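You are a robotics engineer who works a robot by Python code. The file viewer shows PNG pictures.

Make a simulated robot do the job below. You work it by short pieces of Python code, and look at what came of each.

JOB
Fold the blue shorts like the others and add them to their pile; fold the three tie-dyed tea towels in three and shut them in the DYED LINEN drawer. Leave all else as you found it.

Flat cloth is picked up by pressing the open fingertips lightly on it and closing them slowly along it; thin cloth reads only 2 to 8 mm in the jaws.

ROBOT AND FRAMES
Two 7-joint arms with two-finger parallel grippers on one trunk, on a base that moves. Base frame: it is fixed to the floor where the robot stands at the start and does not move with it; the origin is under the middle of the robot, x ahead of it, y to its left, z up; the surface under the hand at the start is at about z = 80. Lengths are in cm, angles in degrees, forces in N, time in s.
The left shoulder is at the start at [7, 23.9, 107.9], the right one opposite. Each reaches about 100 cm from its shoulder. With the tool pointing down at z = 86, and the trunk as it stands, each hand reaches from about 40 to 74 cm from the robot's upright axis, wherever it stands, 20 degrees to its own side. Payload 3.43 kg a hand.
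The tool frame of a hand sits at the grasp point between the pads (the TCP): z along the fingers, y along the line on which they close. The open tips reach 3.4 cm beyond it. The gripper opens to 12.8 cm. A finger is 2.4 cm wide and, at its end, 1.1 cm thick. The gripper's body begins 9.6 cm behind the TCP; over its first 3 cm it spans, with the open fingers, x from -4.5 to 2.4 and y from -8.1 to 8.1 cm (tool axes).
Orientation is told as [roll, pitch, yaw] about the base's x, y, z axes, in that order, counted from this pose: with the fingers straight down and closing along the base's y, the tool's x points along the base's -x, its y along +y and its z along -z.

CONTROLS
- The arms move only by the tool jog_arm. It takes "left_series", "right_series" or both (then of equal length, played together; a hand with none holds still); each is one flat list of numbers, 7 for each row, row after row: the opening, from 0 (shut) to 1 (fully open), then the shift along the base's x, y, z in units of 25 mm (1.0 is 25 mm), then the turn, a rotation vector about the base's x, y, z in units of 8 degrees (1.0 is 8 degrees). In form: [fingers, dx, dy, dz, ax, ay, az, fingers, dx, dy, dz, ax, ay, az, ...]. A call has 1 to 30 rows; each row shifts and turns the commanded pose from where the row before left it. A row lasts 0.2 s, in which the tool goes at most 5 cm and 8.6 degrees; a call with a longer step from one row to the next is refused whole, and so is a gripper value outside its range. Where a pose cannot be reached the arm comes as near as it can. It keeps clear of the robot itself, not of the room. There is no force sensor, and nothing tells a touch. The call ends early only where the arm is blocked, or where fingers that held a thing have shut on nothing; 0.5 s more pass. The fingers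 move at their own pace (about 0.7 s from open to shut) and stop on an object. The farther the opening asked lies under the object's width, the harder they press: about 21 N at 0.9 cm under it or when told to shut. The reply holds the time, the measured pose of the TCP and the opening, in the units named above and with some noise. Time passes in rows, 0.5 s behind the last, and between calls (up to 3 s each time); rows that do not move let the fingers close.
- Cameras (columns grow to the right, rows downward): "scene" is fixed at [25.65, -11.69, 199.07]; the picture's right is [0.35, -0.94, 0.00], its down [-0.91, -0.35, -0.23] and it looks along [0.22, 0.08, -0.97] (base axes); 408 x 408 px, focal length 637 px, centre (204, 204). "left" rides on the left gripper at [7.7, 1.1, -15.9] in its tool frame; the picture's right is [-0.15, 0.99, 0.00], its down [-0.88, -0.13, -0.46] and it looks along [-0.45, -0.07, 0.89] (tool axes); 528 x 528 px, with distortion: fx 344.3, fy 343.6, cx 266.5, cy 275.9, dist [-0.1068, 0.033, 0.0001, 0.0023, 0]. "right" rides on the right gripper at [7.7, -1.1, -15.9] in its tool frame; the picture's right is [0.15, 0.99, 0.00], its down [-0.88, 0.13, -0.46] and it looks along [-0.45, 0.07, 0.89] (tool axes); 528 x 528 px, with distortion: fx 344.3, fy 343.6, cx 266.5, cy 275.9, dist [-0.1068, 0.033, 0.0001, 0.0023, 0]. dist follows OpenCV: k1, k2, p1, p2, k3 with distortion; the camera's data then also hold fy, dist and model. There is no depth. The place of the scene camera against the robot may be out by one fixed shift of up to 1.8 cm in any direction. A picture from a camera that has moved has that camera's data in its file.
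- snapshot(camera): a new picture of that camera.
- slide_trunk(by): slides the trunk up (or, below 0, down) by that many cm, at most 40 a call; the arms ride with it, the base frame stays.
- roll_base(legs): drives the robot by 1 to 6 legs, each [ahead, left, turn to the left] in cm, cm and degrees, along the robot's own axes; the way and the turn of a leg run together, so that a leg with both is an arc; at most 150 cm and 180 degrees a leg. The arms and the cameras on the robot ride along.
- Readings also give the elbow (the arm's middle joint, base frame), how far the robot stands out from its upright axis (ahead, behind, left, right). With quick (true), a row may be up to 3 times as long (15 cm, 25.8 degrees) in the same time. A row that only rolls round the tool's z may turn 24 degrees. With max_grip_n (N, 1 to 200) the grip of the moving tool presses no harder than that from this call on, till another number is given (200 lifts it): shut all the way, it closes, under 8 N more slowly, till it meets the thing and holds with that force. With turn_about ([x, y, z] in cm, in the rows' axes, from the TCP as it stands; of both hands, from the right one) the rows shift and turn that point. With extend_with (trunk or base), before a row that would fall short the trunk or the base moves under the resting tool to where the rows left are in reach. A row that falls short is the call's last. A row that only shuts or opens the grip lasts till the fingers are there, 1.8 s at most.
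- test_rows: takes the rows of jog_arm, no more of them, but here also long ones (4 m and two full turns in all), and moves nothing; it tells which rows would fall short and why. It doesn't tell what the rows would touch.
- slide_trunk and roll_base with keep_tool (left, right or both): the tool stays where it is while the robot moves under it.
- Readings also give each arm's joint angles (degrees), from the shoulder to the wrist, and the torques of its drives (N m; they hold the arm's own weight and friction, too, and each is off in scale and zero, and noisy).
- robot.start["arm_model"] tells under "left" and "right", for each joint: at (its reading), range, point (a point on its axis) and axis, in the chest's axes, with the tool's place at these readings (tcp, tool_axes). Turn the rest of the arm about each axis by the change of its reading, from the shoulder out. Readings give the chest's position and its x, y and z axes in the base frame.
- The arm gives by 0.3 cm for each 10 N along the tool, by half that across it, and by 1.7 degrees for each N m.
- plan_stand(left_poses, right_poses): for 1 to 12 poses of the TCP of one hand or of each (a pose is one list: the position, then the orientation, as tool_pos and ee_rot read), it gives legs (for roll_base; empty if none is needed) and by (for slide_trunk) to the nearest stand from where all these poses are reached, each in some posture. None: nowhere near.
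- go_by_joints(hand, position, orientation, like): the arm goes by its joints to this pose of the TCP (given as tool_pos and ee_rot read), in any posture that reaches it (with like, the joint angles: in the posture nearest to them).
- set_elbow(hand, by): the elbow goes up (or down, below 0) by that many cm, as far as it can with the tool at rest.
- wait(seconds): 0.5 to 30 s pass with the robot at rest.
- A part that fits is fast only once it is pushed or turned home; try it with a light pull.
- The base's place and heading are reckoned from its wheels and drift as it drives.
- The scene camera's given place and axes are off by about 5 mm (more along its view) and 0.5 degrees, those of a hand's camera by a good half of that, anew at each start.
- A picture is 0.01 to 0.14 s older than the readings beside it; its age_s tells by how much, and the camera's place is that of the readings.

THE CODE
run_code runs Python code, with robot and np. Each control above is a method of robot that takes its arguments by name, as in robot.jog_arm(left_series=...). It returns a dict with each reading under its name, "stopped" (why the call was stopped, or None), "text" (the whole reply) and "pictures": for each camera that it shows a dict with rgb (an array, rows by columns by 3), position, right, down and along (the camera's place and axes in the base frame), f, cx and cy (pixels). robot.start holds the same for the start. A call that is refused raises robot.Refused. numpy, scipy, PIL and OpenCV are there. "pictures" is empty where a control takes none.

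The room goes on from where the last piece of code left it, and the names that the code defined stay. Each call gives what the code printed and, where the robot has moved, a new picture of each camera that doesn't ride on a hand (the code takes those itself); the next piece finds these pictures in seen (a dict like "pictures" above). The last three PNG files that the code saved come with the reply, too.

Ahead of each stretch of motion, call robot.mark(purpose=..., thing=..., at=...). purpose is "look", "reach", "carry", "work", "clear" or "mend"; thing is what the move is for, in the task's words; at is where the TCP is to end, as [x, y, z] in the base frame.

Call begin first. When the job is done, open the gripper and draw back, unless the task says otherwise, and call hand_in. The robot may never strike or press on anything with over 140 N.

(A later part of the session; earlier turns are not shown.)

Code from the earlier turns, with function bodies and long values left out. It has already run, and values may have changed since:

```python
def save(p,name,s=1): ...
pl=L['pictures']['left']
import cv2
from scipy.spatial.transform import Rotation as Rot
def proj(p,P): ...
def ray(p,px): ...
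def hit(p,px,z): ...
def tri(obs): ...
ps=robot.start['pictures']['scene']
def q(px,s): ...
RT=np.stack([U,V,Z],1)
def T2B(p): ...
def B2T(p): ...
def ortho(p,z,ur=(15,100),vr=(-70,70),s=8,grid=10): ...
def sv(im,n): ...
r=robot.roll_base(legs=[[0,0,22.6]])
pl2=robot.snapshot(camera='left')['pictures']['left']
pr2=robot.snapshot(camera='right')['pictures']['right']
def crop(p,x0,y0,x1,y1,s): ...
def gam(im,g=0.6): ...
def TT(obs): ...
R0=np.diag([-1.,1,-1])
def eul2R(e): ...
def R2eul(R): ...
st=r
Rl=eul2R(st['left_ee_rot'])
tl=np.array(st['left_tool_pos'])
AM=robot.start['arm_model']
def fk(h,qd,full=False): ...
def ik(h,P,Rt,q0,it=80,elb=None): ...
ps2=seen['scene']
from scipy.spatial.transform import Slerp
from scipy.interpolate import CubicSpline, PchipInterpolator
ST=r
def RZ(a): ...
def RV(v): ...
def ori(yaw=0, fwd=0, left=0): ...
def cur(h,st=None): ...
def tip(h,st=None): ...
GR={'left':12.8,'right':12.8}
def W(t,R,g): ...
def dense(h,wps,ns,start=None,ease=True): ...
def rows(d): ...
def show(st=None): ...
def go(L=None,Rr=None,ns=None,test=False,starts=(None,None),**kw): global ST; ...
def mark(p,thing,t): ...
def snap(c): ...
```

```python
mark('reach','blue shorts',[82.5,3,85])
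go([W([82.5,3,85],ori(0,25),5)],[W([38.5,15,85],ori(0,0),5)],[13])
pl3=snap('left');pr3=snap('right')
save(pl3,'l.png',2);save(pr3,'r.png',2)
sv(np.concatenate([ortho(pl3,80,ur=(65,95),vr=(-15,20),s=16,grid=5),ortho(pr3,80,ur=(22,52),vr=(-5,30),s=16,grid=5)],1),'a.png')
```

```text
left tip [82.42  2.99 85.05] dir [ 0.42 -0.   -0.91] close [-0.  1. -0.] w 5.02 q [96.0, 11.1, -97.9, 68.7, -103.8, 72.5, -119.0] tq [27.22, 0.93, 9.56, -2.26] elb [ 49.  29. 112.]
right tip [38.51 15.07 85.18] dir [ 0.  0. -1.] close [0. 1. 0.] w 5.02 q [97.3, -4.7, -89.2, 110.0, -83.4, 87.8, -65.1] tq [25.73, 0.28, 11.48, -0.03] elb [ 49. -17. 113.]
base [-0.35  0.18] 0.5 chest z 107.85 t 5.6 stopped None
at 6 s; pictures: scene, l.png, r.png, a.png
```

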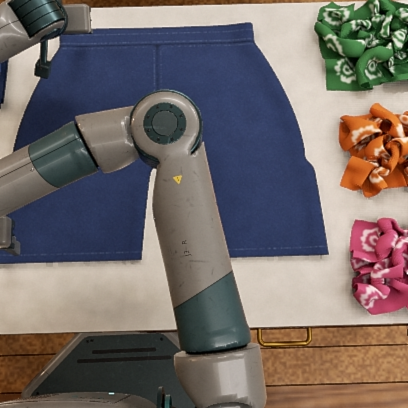

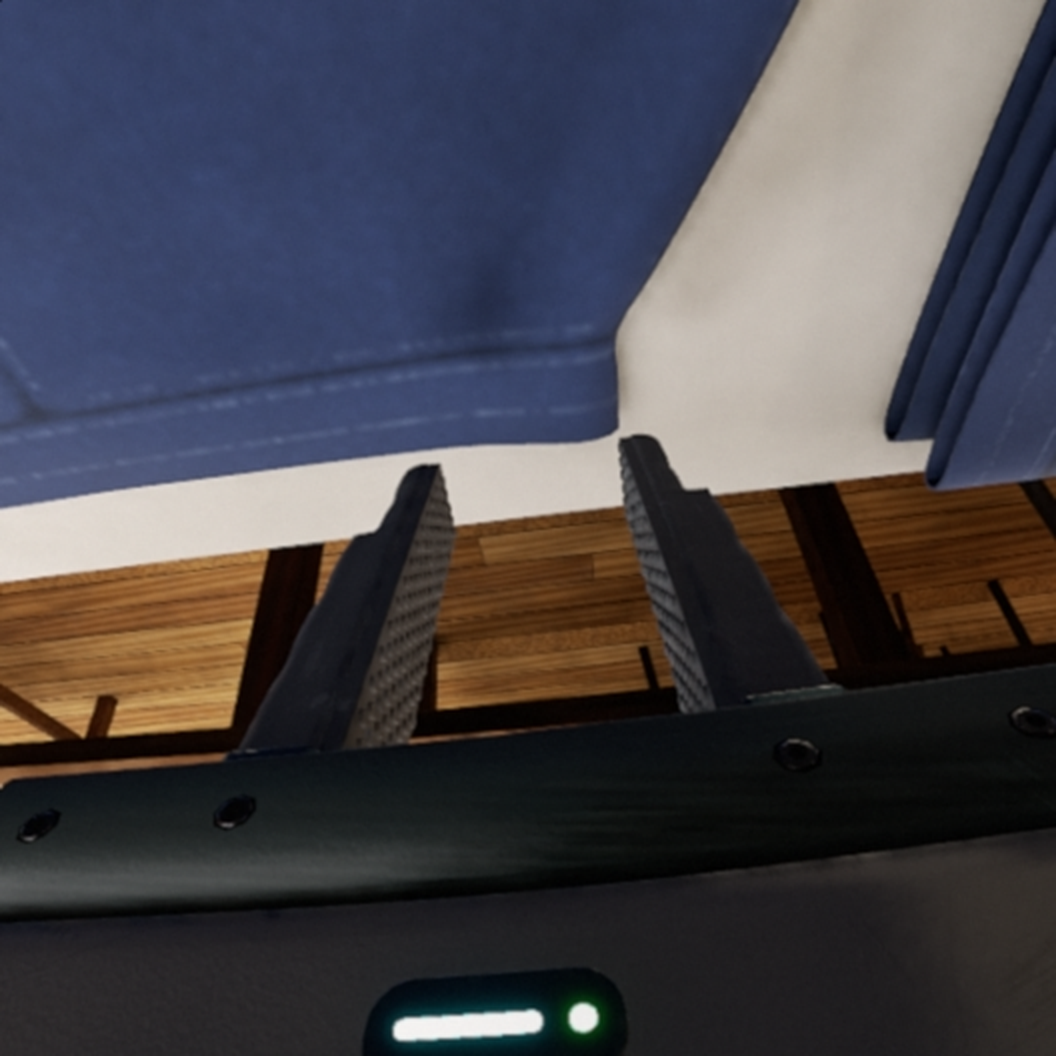

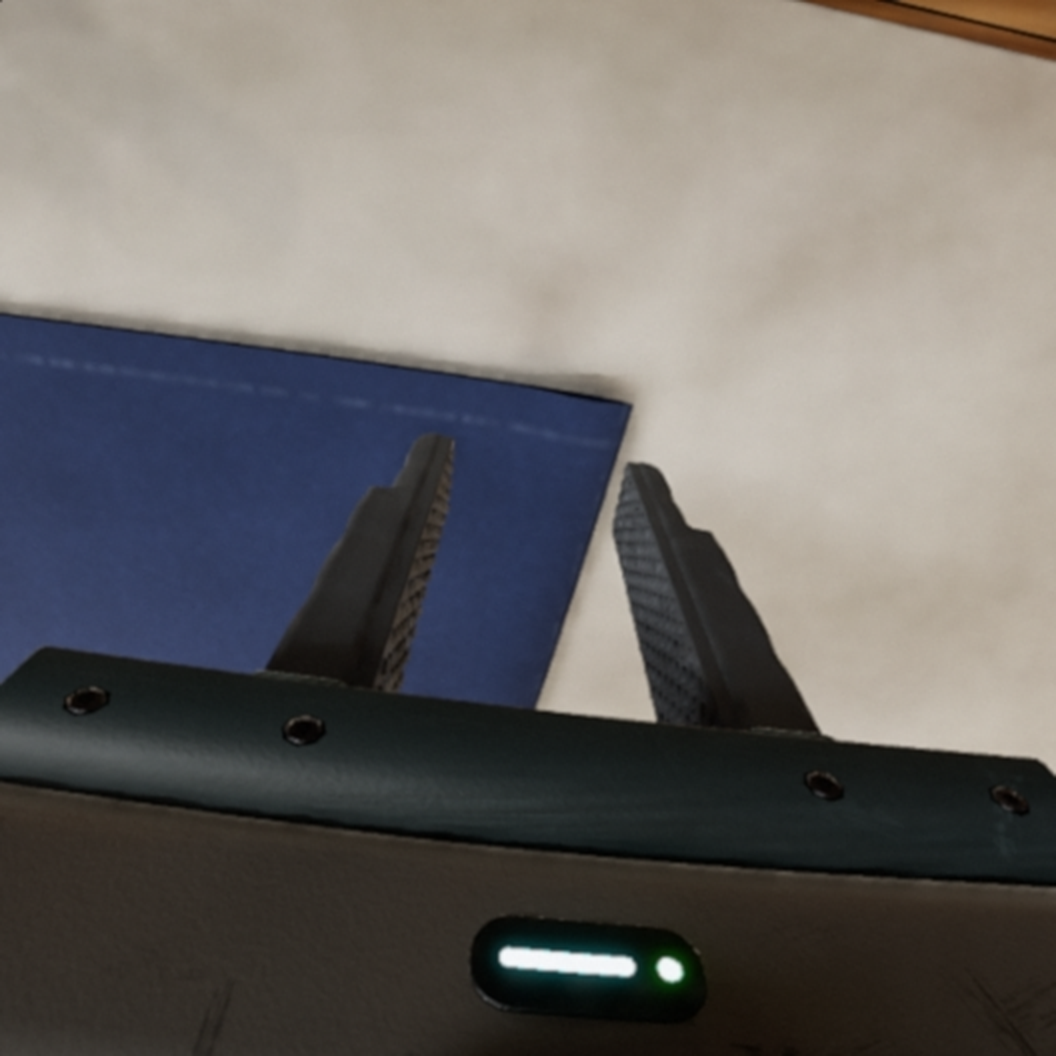

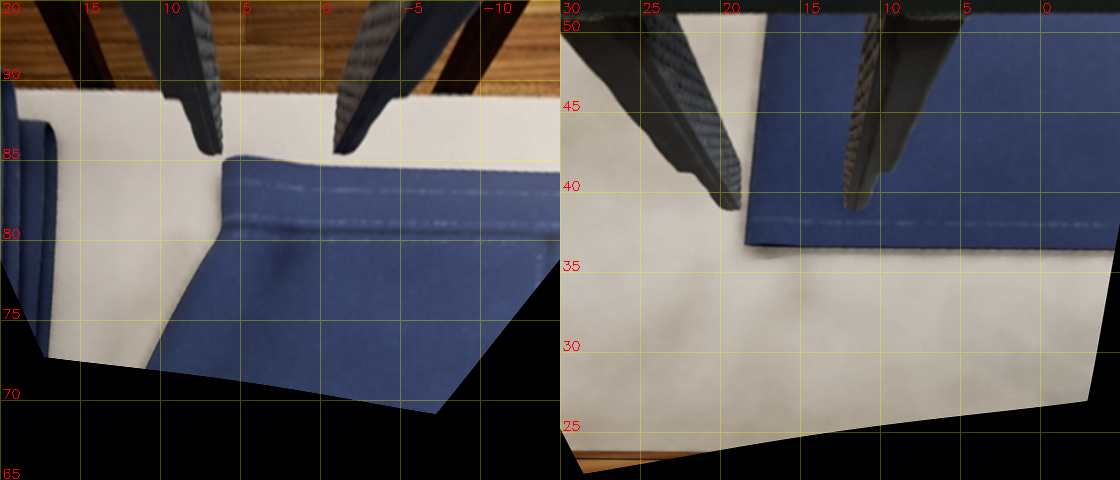

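```python
def toolpx(p,h,st,X):
    R=eul2R(st[h+'_ee_rot']); return proj(p,np.array(st[h+'_tool_pos'])+np.asarray(X)@R.T)[0]
ims=[]
for p,h,st_ in[(pl3,'left',ST),(pr3,'right',ST),(pl2,'left',r),(pr2,'right',r)]:
    w=st_[h+'_gripper_width']/2; row=[]
    for sgn in(-1,1):
        pts=toolpx(p,h,st_,[[1.2,sgn*w,3.4],[-1.2,sgn*w,3.4],[1.2,sgn*(w+1.1),3.4],[1.2,sgn*w,0],[-1.2,sgn*w,0]])
        c=pts[0].astype(int); x0,y0=c[0]-25,c[1]-12
        im=gam(crop(p,x0,y0,x0+50,y0+70,6),.6).copy()
        for t in pts: cv2.circle(im,tuple(np.round((t-[x0,y0]+.5)*6).astype(int).tolist()),3,(255,0,0),-1)
        row.append(im)
    ims.append(np.concatenate(row,1))
sv(np.concatenate([np.concatenate(ims[:2],1),np.concatenate(ims[2:],1)],0),'a.png')
print('waist seam centre',TT([(pl,q((397,598),2)),(pl3,q((37,413),2))]))
print('waist notch',TT([(pl,q((725,430),2)),(pl3,q((617,338),2))]))
print('pile low far',TT([(pl,q((952,435),2)),(pl3,q((890,440),2))]))
for z in (79.5,80,80.5):
    print(z,'far edge',[np.round(B2T(hit(p,q(px,2),z))[:2],2) for p,px in[(pl,(500,695)),(pl,(1000,455)),(pl2,(300,744)),(pl3,(100,569)),(pl3,(560,512)),(pl3,(850,478))]])
```

```text
waist seam centre (array([ 79.64, -13.32,  81.  ]), array([0.25, 0.25]))
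waist notch (array([80.36,  6.39, 80.74]), array([0.21, 0.21]))
pile low far (array([86.8 , 16.87, 80.45]), array([0.16, 0.16]))
79.5 far edge [array([ 89.63, -12.55]), array([89.8, 19.5]), array([89.99,  8.61]), array([ 89.45, -18.34]), array([89.75,  3.51]), array([89.92, 16.15])]
80 far edge [array([ 89.3 , -12.32]), array([89.47, 19.27]), array([89.56,  8.9 ]), array([ 88.88, -17.77]), array([89.18,  3.53]), array([89.35, 15.85])]
80.5 far edge [array([ 88.97, -12.08]), array([89.14, 19.03]), array([89.13,  9.19]), array([ 88.32, -17.2 ]), array([88.61,  3.55]), array([88.77, 15.54])]
at 6 s; pictures: a.png
```

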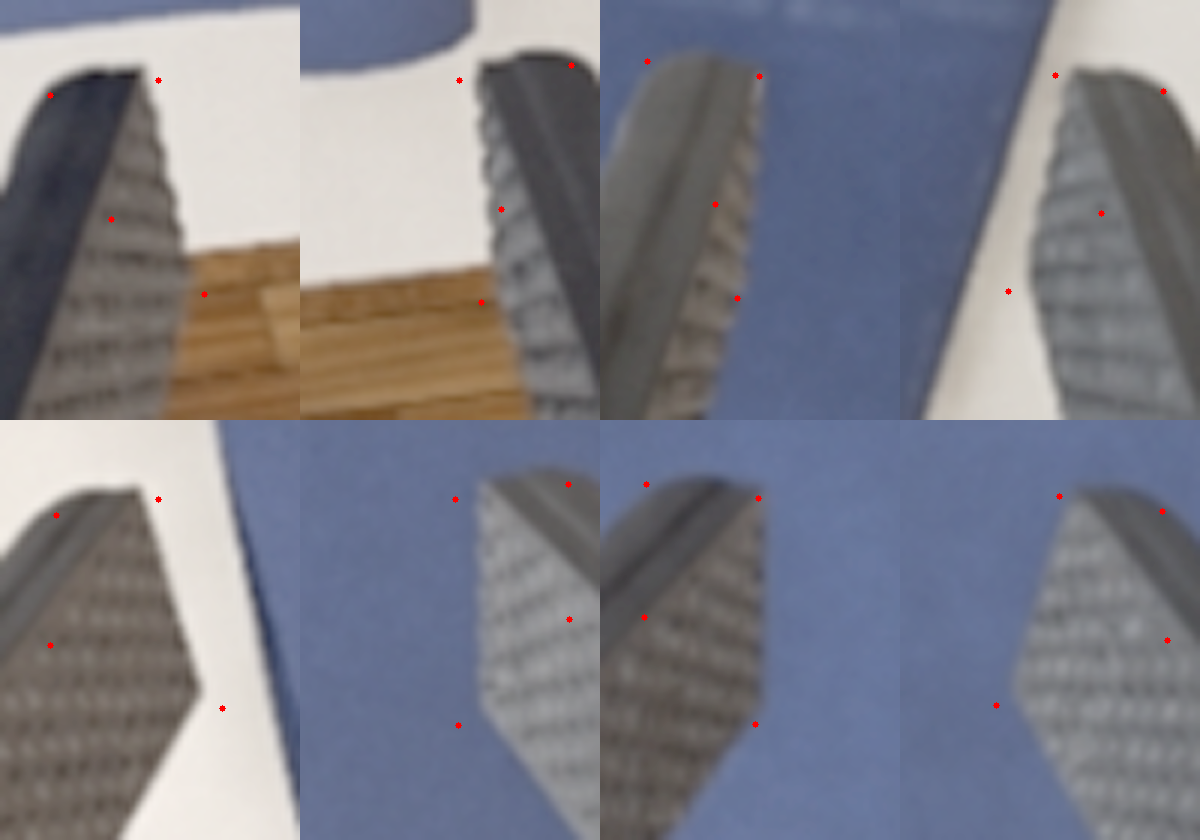

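```python
mark('reach','blue shorts',[83.3,4.3,80.8])
oL=ori(0,25,-3); oR=ori(0,0,-3)
go([W([83.3,4.3,82],oL,4.6),W([83.3,4.3,80.85],oL,4.6)],[W([38.3,16.5,81.5],oR,4.6),W([38.3,16.5,80.35],oR,4.6)],[3,3])
def hands(s=1.2):
    global PL,PR
    PL=snap('left');PR=snap('right')
    im=np.concatenate([PL['rgb'][:400],PR['rgb'][:400]],1)
    sv(gam(cv2.resize(im,None,fx=s*1.25,fy=s*1.25,interpolation=cv2.INTER_CUBIC),.75),'h.png')
hands()
```

```text
left tip [83.26  4.32 80.93] dir [ 0.42 -0.05 -0.9 ] close [ 0.01  1.   -0.05] w 4.73 q [92.3, 13.4, -98.1, 68.6, -105.4, 67.3, -120.5] tq [26.07, 0.55, 9.39, -2.33] elb [ 49.  31. 109.]
right tip [38.24 16.46 80.37] dir [-0.01 -0.06 -1.  ] close [-0.    1.   -0.06] w 4.73 q [94.0, -8.7, -93.9, 105.8, -86.1, 87.4, -65.5] tq [24.44, -0.08, 9.71, -0.13] elb [ 49. -14. 111.]
base [-0.35  0.18] 0.5 chest z 107.85 t 7.2 stopped None
at 7 s; pictures: scene, h.png
```

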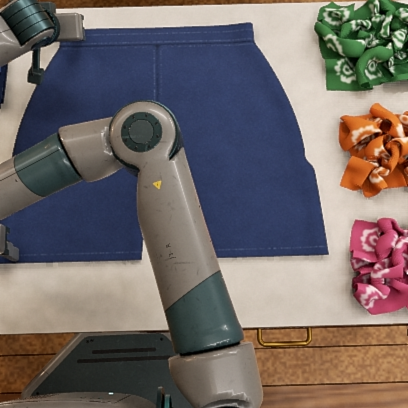

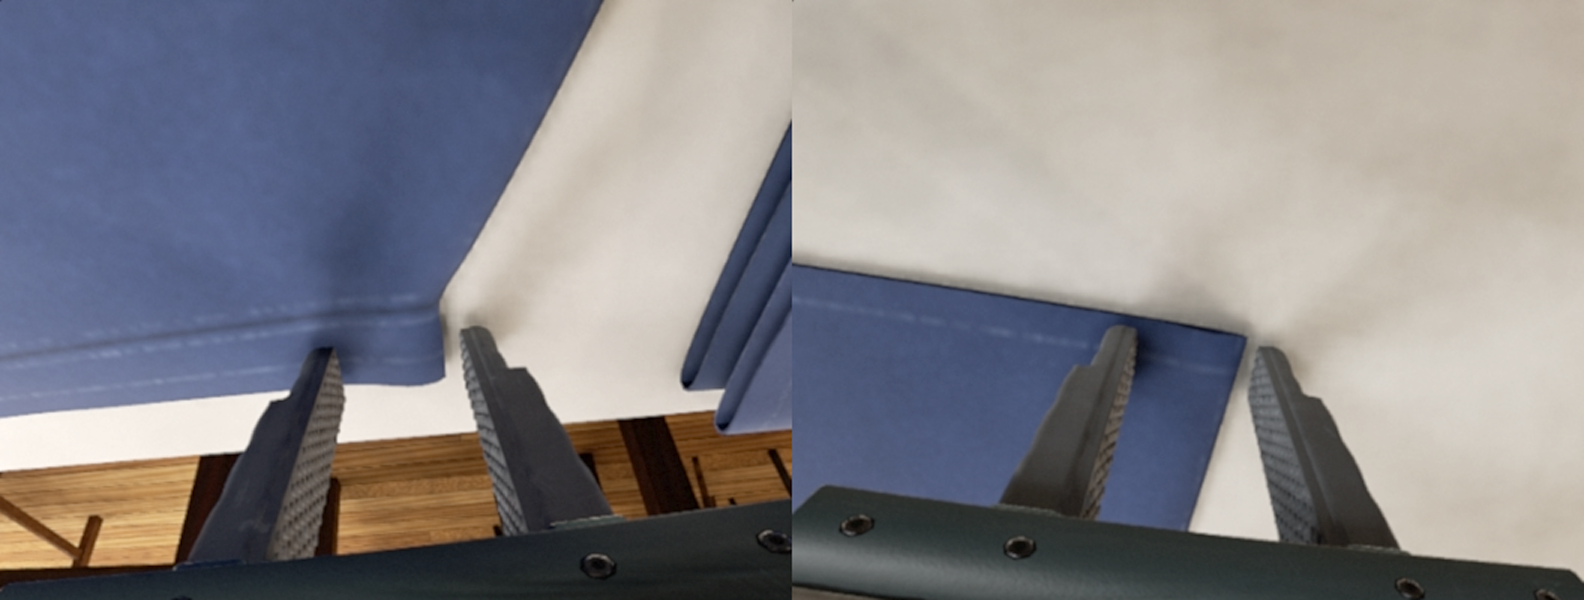

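```python
def nudge(dl=None,dr=None,n=1,gl=None,gr=None,**kw):
    global ST
    a={}
    for h,d,g in(('left',dl,gl),('right',dr,gr)):
        if d is None: continue
        g1=GR[h] if g is None else g
        a[h+'_series']=[float(x) for i in range(n) for x in [(GR[h]+(g1-GR[h])*(i+1)/n)/12.8,*(T2B(d)/2.5/n),0,0,0]]
        GR[h]=g1
    ST=robot.jog_arm(**a,**kw); show()
nudge([0,0,-.35],[0,0,-.35])
```

```text
left tip [83.26  4.32 80.71] dir [ 0.42 -0.05 -0.9 ] close [ 0.01  1.   -0.05] w 4.72 q [92.0, 13.4, -98.2, 68.6, -105.5, 67.1, -120.5] tq [24.55, 0.83, 8.89, -1.99] elb [ 49.  31. 109.]
right tip [38.24 16.45 80.17] dir [-0.   -0.06 -1.  ] close [-0.    1.   -0.06] w 4.72 q [93.8, -8.7, -94.2, 105.9, -86.4, 87.3, -65.5] tq [22.67, -1.81, 9.3, 0.05] elb [ 49. -14. 110.]
base [-0.35  0.18] 0.5 chest z 107.87 t 7.8 stopped None
at 8 s; pictures: scene
```

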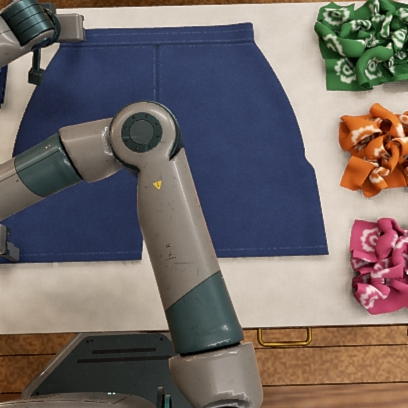

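```python
mark('work','blue shorts',[83.3,2.4,80.7])
def series(lst):  # (opening cm, shift in table frame)
    return [float(x) for g,d in lst for x in [g/12.8,*(T2B(d)/2.5),0,0,0]]
def pinchrows(g0,shift,dz=0.):
    gs=list(np.arange(g0,1.35,-.55)[1:]); n=len(gs)+2
    return [(g,np.asarray(shift,float)/n+[0,0,dz if i==0 else 0]) for i,g in enumerate(gs+[0,0])]+[(0,[0,0,0])]*2
ST=robot.jog_arm(left_series=series(pinchrows(4.7,[0,-1.9,0],-.08)),right_series=series(pinchrows(4.7,[0,-1.9,0])))
GR.update(left=0,right=0); show(); hands()
```

```text
left tip [83.23  2.59 80.81] dir [ 0.43 -0.05 -0.9 ] close [ 0.01  1.   -0.05] w 0.86 q [92.1, 11.2, -98.2, 67.2, -105.9, 67.4, -119.6] tq [22.85, -0.24, 7.76, -1.51] elb [ 49.  29. 109.]
right tip [38.24 14.67 80.24] dir [ 0.   -0.06 -1.  ] close [ 0.    1.   -0.06] w 0.68 q [94.1, -6.5, -94.3, 108.8, -86.6, 87.3, -64.7] tq [21.96, 0.23, 8.54, 0.91] elb [ 49. -16. 111.]
base [-0.34  0.19] 0.5 chest z 107.86 t 10.0 stopped None
at 10 s; pictures: scene, h.png
```

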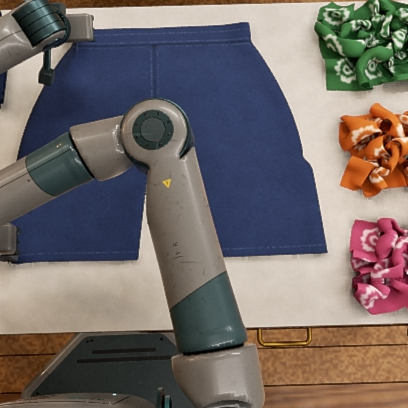

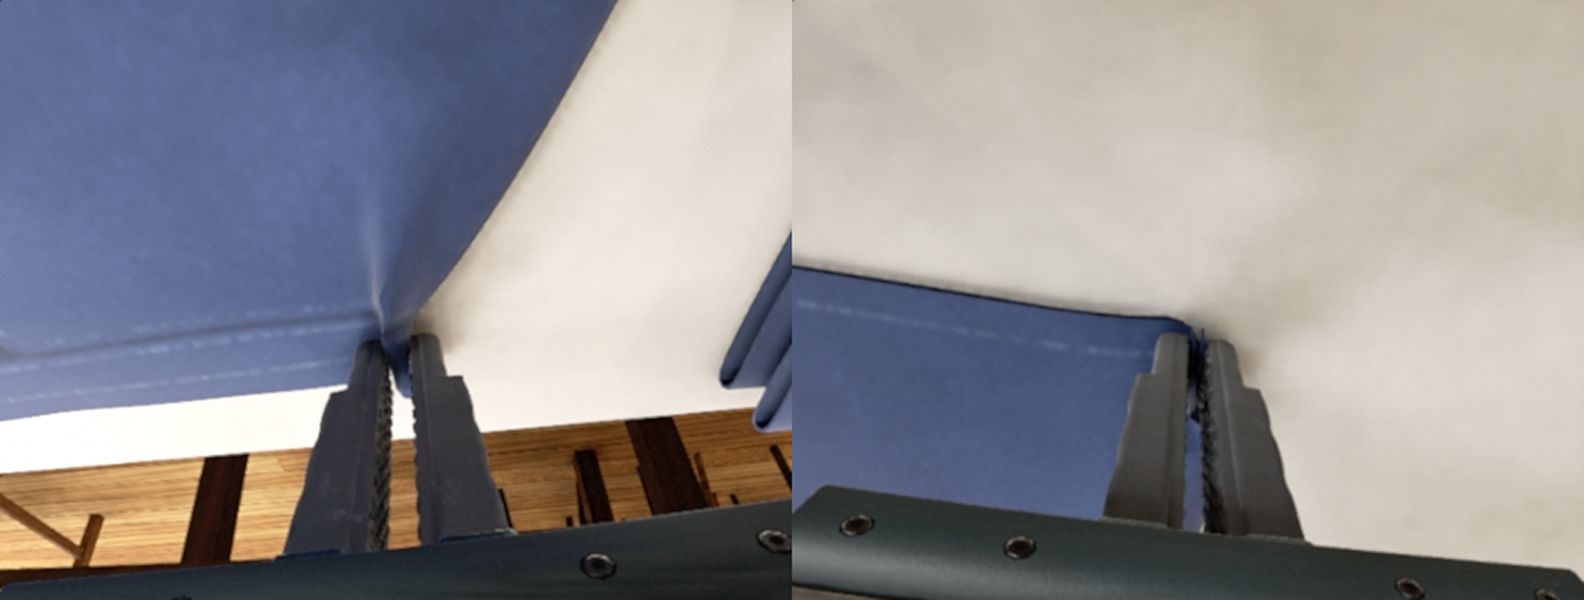

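```python
go([W([82.8,-3.4,88],ori(0,30,8),0),W([82.8,-8.6,82.3],ori(0,35,28),0),W([82.8,-11.5,86],ori(0,38,28),0)],[W([38.3,-2.5,99],ori(0,0,15),0),W([38.3,-20.4,82.2],ori(0,0,45),0),W([38.3,-24,86],ori(0,0,45),0)],[10,10,3],test=True)
mark('work','blue shorts',[38.3,-2.5,99])
go([W([83,2,82.2],ori(0,25,-2),0),W([82.8,-3.2,88],ori(0,30,8),0)],[W([38.3,13.2,82.6],ori(0,0,-1),0),W([38.3,-2.5,99],ori(0,0,15),0)],[2,9]); hands()
```

```text
left_series 23 max step 1.97 2.04
right_series 23 max step 3.92 3.0
left hand would fall short: row 21, 22, 23 (row 21: joint 2 at its end (1 is at the shoulder); short by 0.9 cm and 1.0 degrees; no clear posture reaches the last pose from here; it does with the base 7.1 cm ahead and -7.1 to the left and the trunk moved by -15.0; with extend_with the robot looks for a place from which the rows are in reach)
left tip [82.86 -3.36 87.66] dir [ 0.5   0.13 -0.86] close [-0.04  0.99  0.13] w 0.85 q [98.5, -0.5, -101.0, 61.1, -107.9, 77.3, -115.0] tq [25.89, 2.64, 8.36, -3.39] elb [ 49.  21. 114.]
right tip [38.26 -2.68 98.73] dir [ 0.    0.26 -0.97] close [0.   0.97 0.26] w 0.29 q [102.8, 28.9, -70.9, 132.4, -69.3, 86.3, -72.1] tq [23.79, -2.65, 9.51, -3.13] elb [ 45. -42. 118.]
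base [-0.35  0.18] 0.5 chest z 107.89 t 13.7 stopped None
at 14 s; pictures: scene, h.png
```

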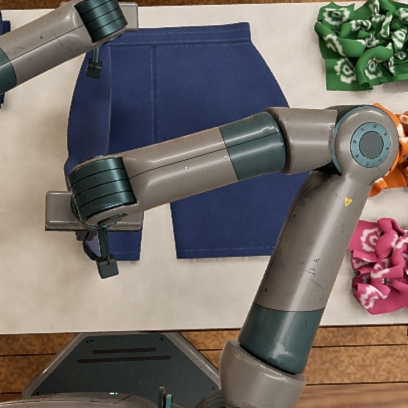

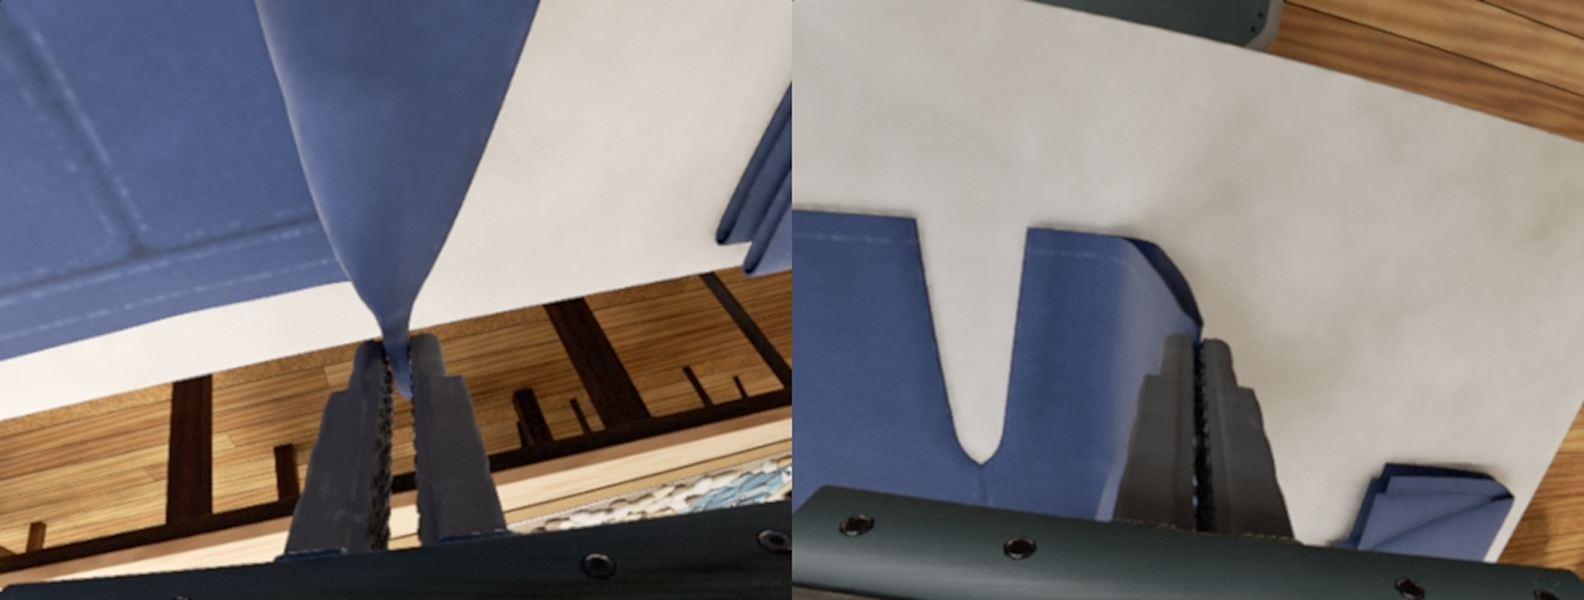

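```python
def roll(legs,**kw):
    global ST
    ST=robot.roll_base(legs=legs,**kw); show()
mark('work','blue shorts',[38.3,-23.7,98.7])
roll([[-0.2,-21,0]]); hands()
```

```text
left tip [ 82.75 -24.82  87.63] dir [ 0.5   0.13 -0.86] close [-0.03  0.99  0.13] w 0.85 q [98.5, -0.7, -101.1, 60.8, -107.8, 77.4, -115.3] tq [26.87, 1.89, 8.25, -3.33] elb [ 49.  -1. 114.]
right tip [ 38.17 -23.86  98.73] dir [ 0.    0.27 -0.96] close [0.   0.96 0.27] w 0.29 q [102.5, 29.1, -70.7, 132.5, -69.4, 86.0, -72.2] tq [23.03, -2.76, 8.6, -3.21] elb [ 45. -63. 117.]
base [ -0.21 -20.98] 0.1 chest z 107.89 t 15.9 stopped None
at 16 s; pictures: scene, h.png
```

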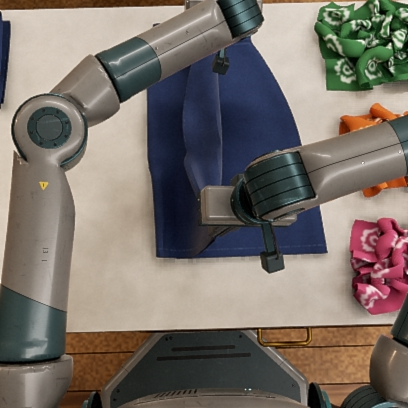

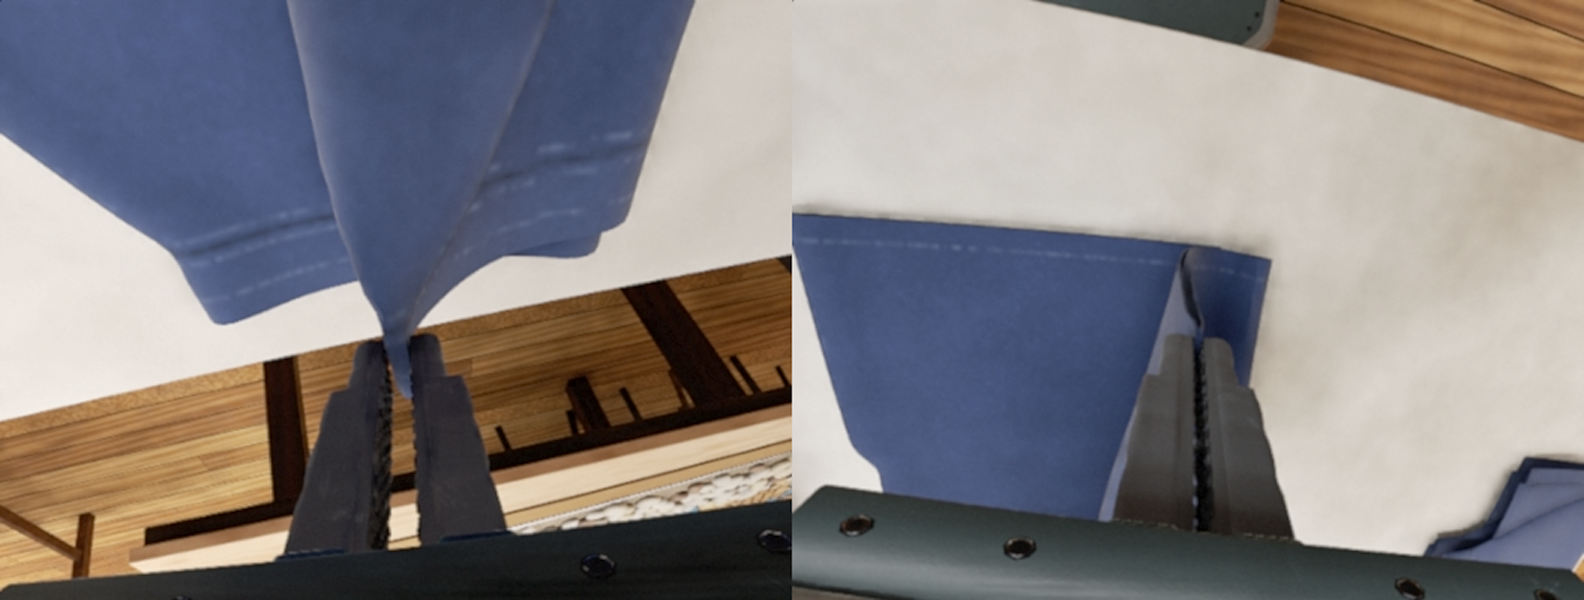

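```python
sv(gam(np.concatenate([ortho(PL,80.4,ur=(65,95),vr=(-42,-7),s=18,grid=5),ortho(PR,80.4,ur=(30,60),vr=(-48,-8),s=18,grid=5)],1),.7),'a.png')
sv(gam(ortho(seen['scene'],80.4,ur=(25,95),vr=(-55,5),s=13,grid=5),.7),'b.png')
```

```text
at 16 s; pictures: a.png, b.png
```

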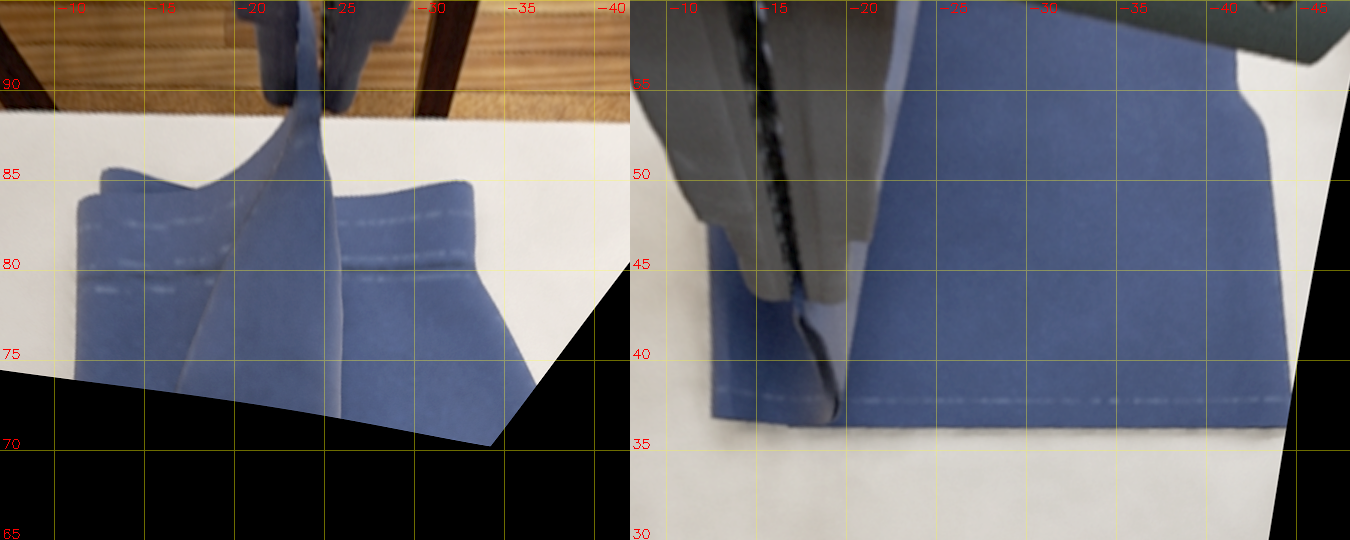

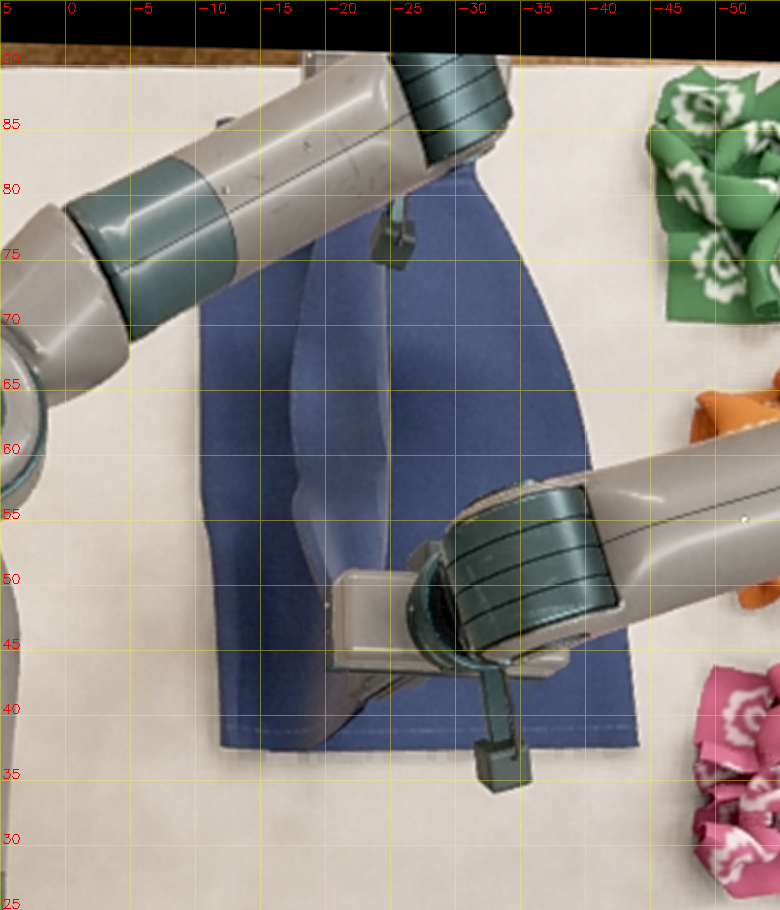

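```python
for f,l in[(35,28),(40,35),(45,45),(50,55)]:
    print(f,l)
    go([W([82.8,-27.5,85],ori(0,(30+f)/2,l*.7),0),W([82.8,-30,82.6],ori(0,f,l),0),W([82,-32,86],ori(0,f,l),0)],[W([38.3,-34,94],ori(0,0,40),0),W([38.3,-43,82.6],ori(0,0,55),0),W([38.3,-46,87],ori(0,0,55),0)],[6,6,3],test=True)
```

```text
35 28
left_series 15 max step 1.81 1.96
right_series 15 max step 3.18 4.08
left hand would fall short: row 13, 15 (row 13: joint 2 at its end (1 is at the shoulder); short by 0.4 cm and 0.0 degrees; no clear posture reaches the last pose from here; it does with the base 10.0 cm ahead and 0.0 to the left; it does with the tool turned by [-4.0, -10.0, -10.0] degrees about the base axes; with extend_with the robot looks for a place from which the rows are in reach)
40 35
left_series 15 max step 1.81 2.85
right_series 15 max step 3.18 4.08
left hand would fall short: row 11, 12, 13, 14, 15 (row 11: joint 2 at its end (1 is at the shoulder); short by 0.4 cm and 1.0 degrees; no clear posture reaches the last pose from here; it does with the base 10.0 cm ahead and 0.0 to the left; it does with the tool turned by [-3.0, -8.0, -12.0] degrees about the base axes; with extend_with the robot looks for a place from which the rows are in reach)
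45 45
left_series 15 max step 1.81 4.08
right_series 15 max step 3.18 4.08
left hand would fall short: row 9, 10, 11, 12, 13, 14, 15 (row 9: joint 2 at its end (1 is at the shoulder); short by 0.7 cm and 2.0 degrees; no clear posture reaches the last pose from here; it does with the base 10.0 cm ahead and 0.0 to the left; it does with the tool turned by [-23.0, 0.0, -19.0] degrees about the base axes; with extend_with the robot looks for a place from which the rows are in reach)
50 55
left_series 15 max step 1.81 5.31
right_series 15 max step 3.18 4.08
left hand would fall short: row 7, 8, 9, 10, 11, 12, 13, 14, 15 (row 7: joint 2 at its end (1 is at the shoulder); short by 0.8 cm and 3.0 degrees; no clear posture reaches the last pose from here; it does with the base 7.1 cm ahead and -7.1 to the left; it does with the tool turned by [-23.0, 3.0, -19.0] degrees about the base axes; with extend_with the robot looks for a place from which the rows are in reach)
at 16 s; pictures: scene
```

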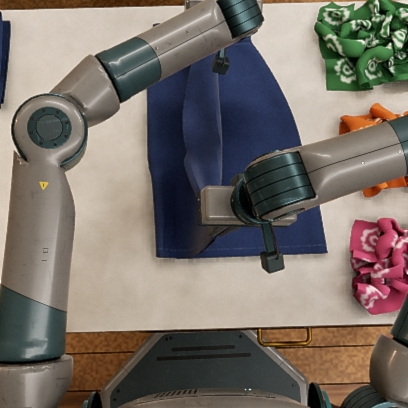

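```python
mark('work','blue shorts',[38.3,-43,82.8])
roll([[0,-6.5,0]],keep_tool='left')
for f,l in[(35,35),(40,45),(45,55)]:
    print(f,l)
    go([W([82.6,-27.5,85],ori(0,(30+f)/2,l*.7),0),W([82.6,-30,82.8],ori(0,f,l),0),W([82,-32,86],ori(0,f,l),0)],[W([38.3,-36.5,91],ori(0,0,42),0),W([38.3,-43,82.8],ori(0,0,55),0),W([38.3,-46,87],ori(0,0,55),0)],[6,6,3],test=True)
hands()
```

```text
left tip [ 82.73 -24.78  87.58] dir [ 0.5   0.13 -0.86] close [-0.03  0.99  0.13] w 0.85 q [99.3, 7.9, -101.7, 69.6, -108.5, 76.6, -114.7] tq [26.7, 2.03, 9.39, -3.03] elb [ 49.  -1. 114.]
right tip [ 38.2  -30.27  98.72] dir [ 0.    0.27 -0.96] close [0.01 0.96 0.27] w 0.29 q [102.5, 29.1, -70.7, 132.5, -69.4, 86.0, -72.2] tq [22.87, -2.64, 8.17, -2.9] elb [ 45. -69. 117.]
base [  0.12 -27.4 ] 0.4 chest z 107.89 t 18.2 stopped None
35 35
left_series 15 max step 1.71 2.77
right_series 15 max step 2.34 4.43
every row is in reach
40 45
left_series 15 max step 1.71 3.98
right_series 15 max step 2.34 4.43
every row is in reach
45 55
left_series 15 max step 1.71 5.21
right_series 15 max step 2.34 4.43
left hand would fall short: row 12, 14 (row 12: joint 2, 5 at its end (1 is at the shoulder); short by 0.8 cm and 3.0 degrees; no clear posture reaches the last pose from here; it does with the base 10.0 cm ahead and 0.0 to the left; it does with the tool turned by [-3.0, -4.0, -14.0] degrees about the base axes; with extend_with the robot looks for a place from which the rows are in reach)
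at 19 s; pictures: scene, h.png
```

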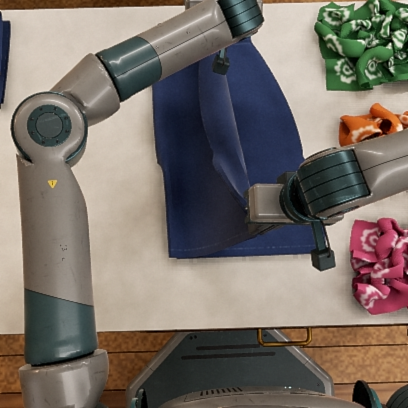

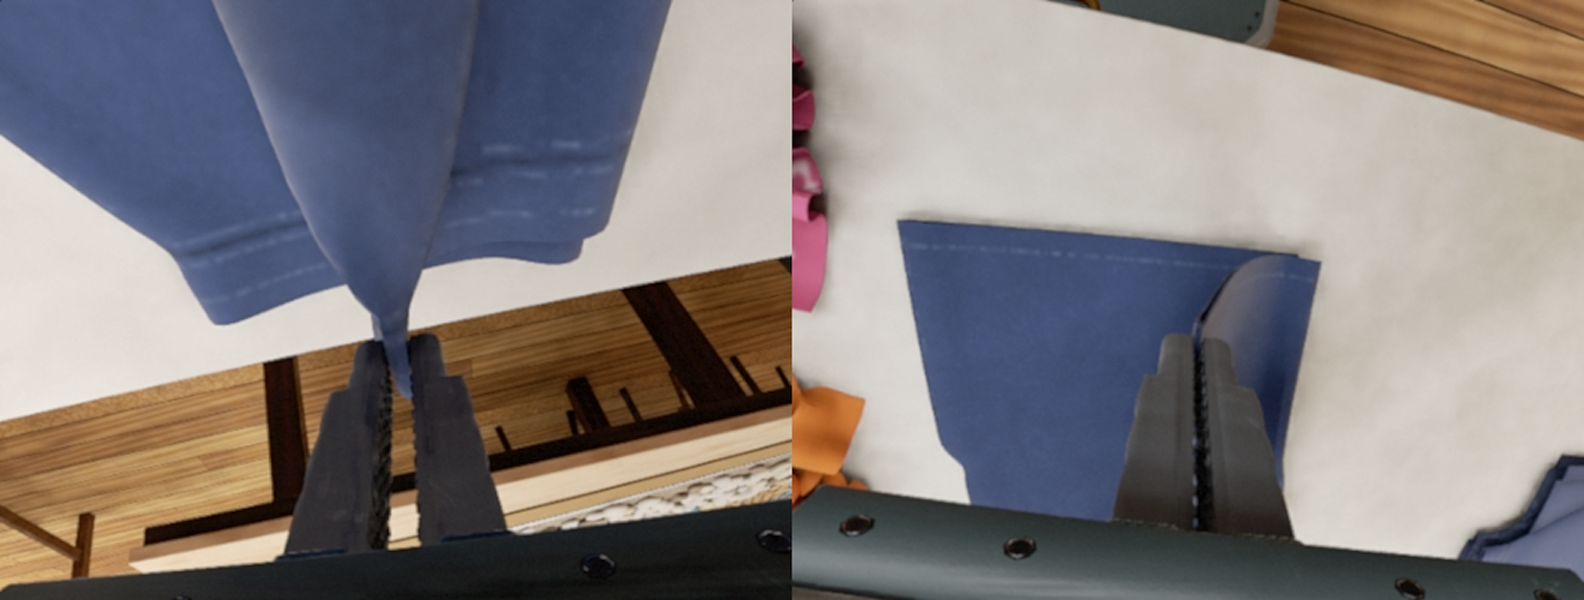

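```python
go([W([82.6,-27.5,85.2],ori(0,35,32),0),W([82.6,-29.8,82.9],ori(0,40,45),0)],[W([38.5,-37.2,91.5],ori(0,0,38),0),W([38.5,-42.6,83.0],ori(0,0,50),0)],[5,5]); hands()
sv(gam(ortho(seen['scene'],80.4,ur=(25,95),vr=(-55,5),s=13,grid=5),.7),'b.png') if False else None
PS=snap('scene'); sv(gam(ortho(PS,80.4,ur=(25,95),vr=(-55,5),s=13,grid=5),.7),'b.png')
```

```text
left tip [ 82.62 -29.81  82.88] dir [ 0.58  0.65 -0.5 ] close [-0.25  0.72  0.65] w 0.77 q [89.6, -22.5, -122.1, 36.3, -121.5, 91.1, -115.8] tq [24.59, 0.52, 4.22, -5.54] elb [ 45. -22. 106.]
right tip [ 38.47 -42.6   82.92] dir [ 0.01  0.76 -0.65] close [0.   0.65 0.76] w 0.29 q [56.9, 73.9, -67.1, 139.2, -75.7, 47.3, -126.8] tq [14.03, 7.99, 8.71, 3.29] elb [ 20. -92. 101.]
base [  0.11 -27.38] 0.4 chest z 107.89 t 21.4 stopped None
at 22 s; pictures: scene, h.png, b.png
```

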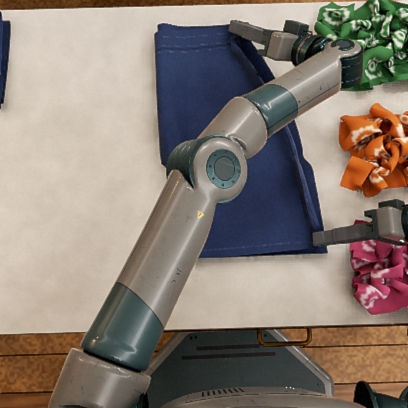

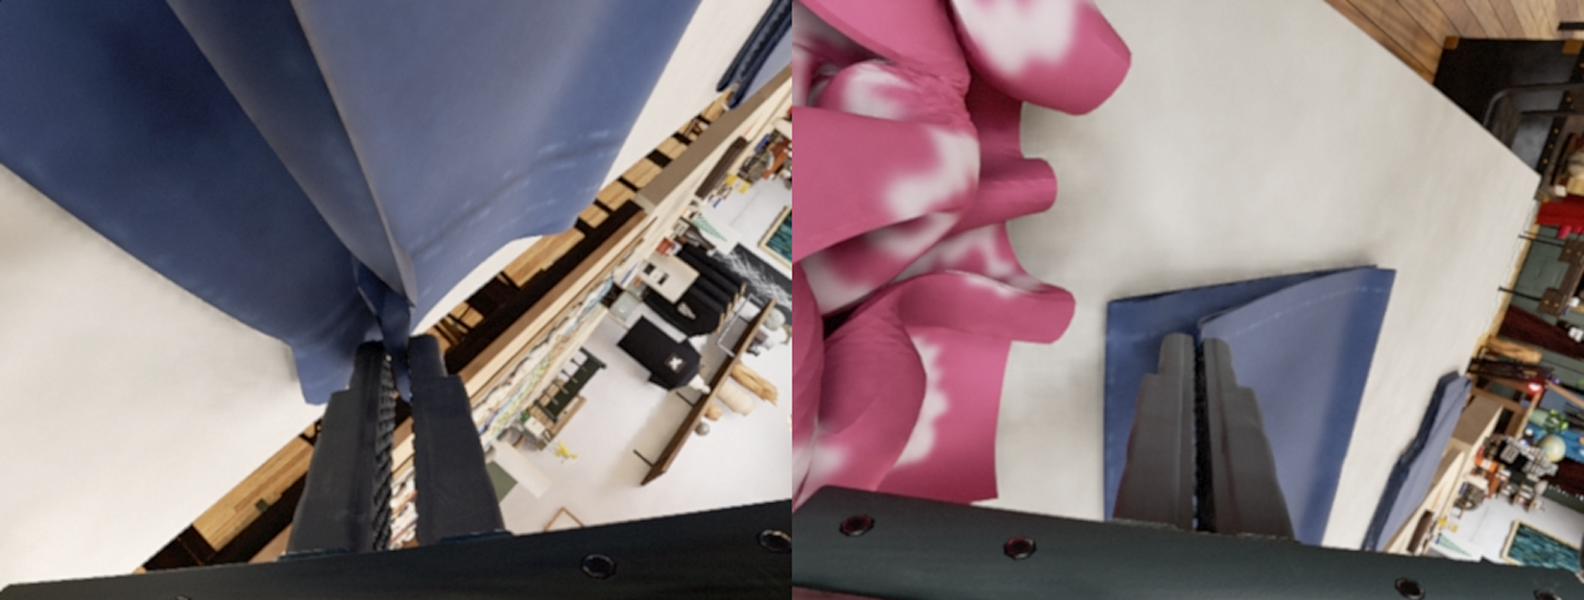

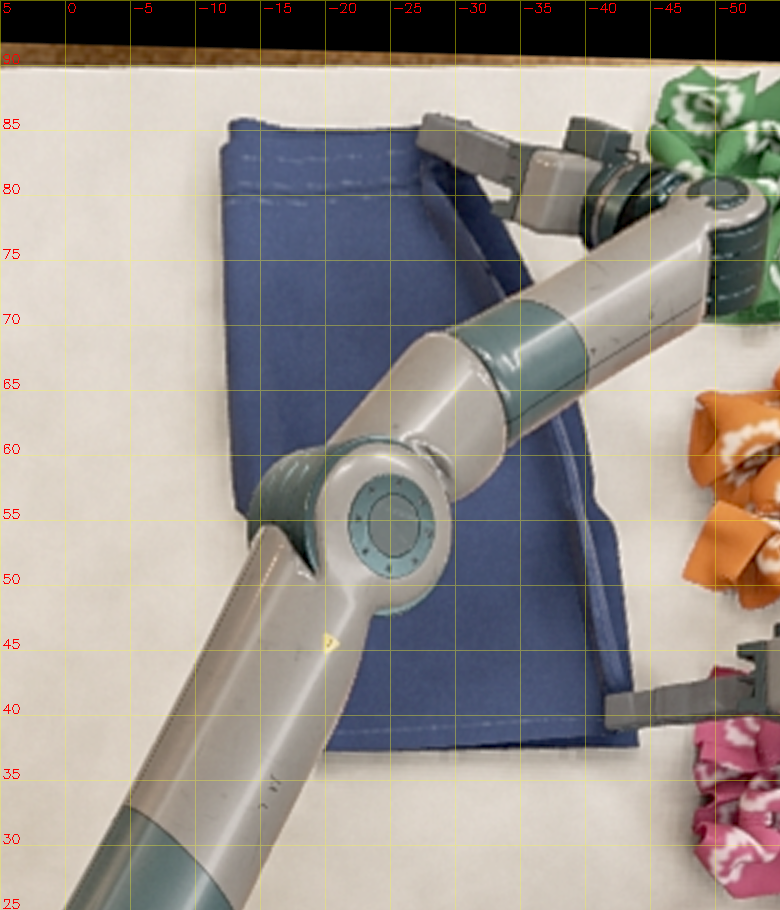

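```python
mark('clear','blue shorts',[38,-46,90])
Lw=[W([82.5,-30.1,82.4],ori(0,40,45),0),W([82.5,-30.2,83.0],ori(0,40,45),3),W([81.2,-32.3,85.5],ori(0,40,42),3.5),W([77,-29,93],ori(0,28,20),6)]
Rw=[W([37.5,-43.3,82.3],ori(0,0,50),0),W([37.5,-43.4,83.0],ori(0,0,50),3),W([37.7,-46.2,86],ori(0,0,48),3.5),W([42,-46,94],ori(0,0,25),6)]
go(Lw,Rw,[2,3,3,4],test=True)
go(Lw,Rw,[2,3,3,4]); hands()
PS=snap('scene'); sv(gam(ortho(PS,80.4,ur=(25,95),vr=(-55,5),s=13,grid=5),.7),'b.png')
```

```text
left_series 12 max step 3.32 6.25
right_series 12 max step 3.08 5.75
every row is in reach
left tip [ 77.04 -28.92  93.01] dir [ 0.46  0.33 -0.82] close [-0.08  0.94  0.33] w 5.96 q [102.4, -1.2, -98.2, 68.5, -109.0, 95.1, -112.4] tq [25.09, 2.45, 8.87, -2.71] elb [ 49.  -8. 117.]
right tip [ 42.05 -45.86  94.07] dir [-0.    0.43 -0.9 ] close [-0.    0.9   0.43] w 5.96 q [84.5, 60.1, -61.5, 134.2, -69.1, 84.3, -103.5] tq [18.14, 0.1, 9.06, -1.33] elb [ 31. -87. 107.]
base [  0.12 -27.37] 0.4 chest z 107.83 t 26.1 stopped None
at 26 s; pictures: scene, h.png, b.png
```

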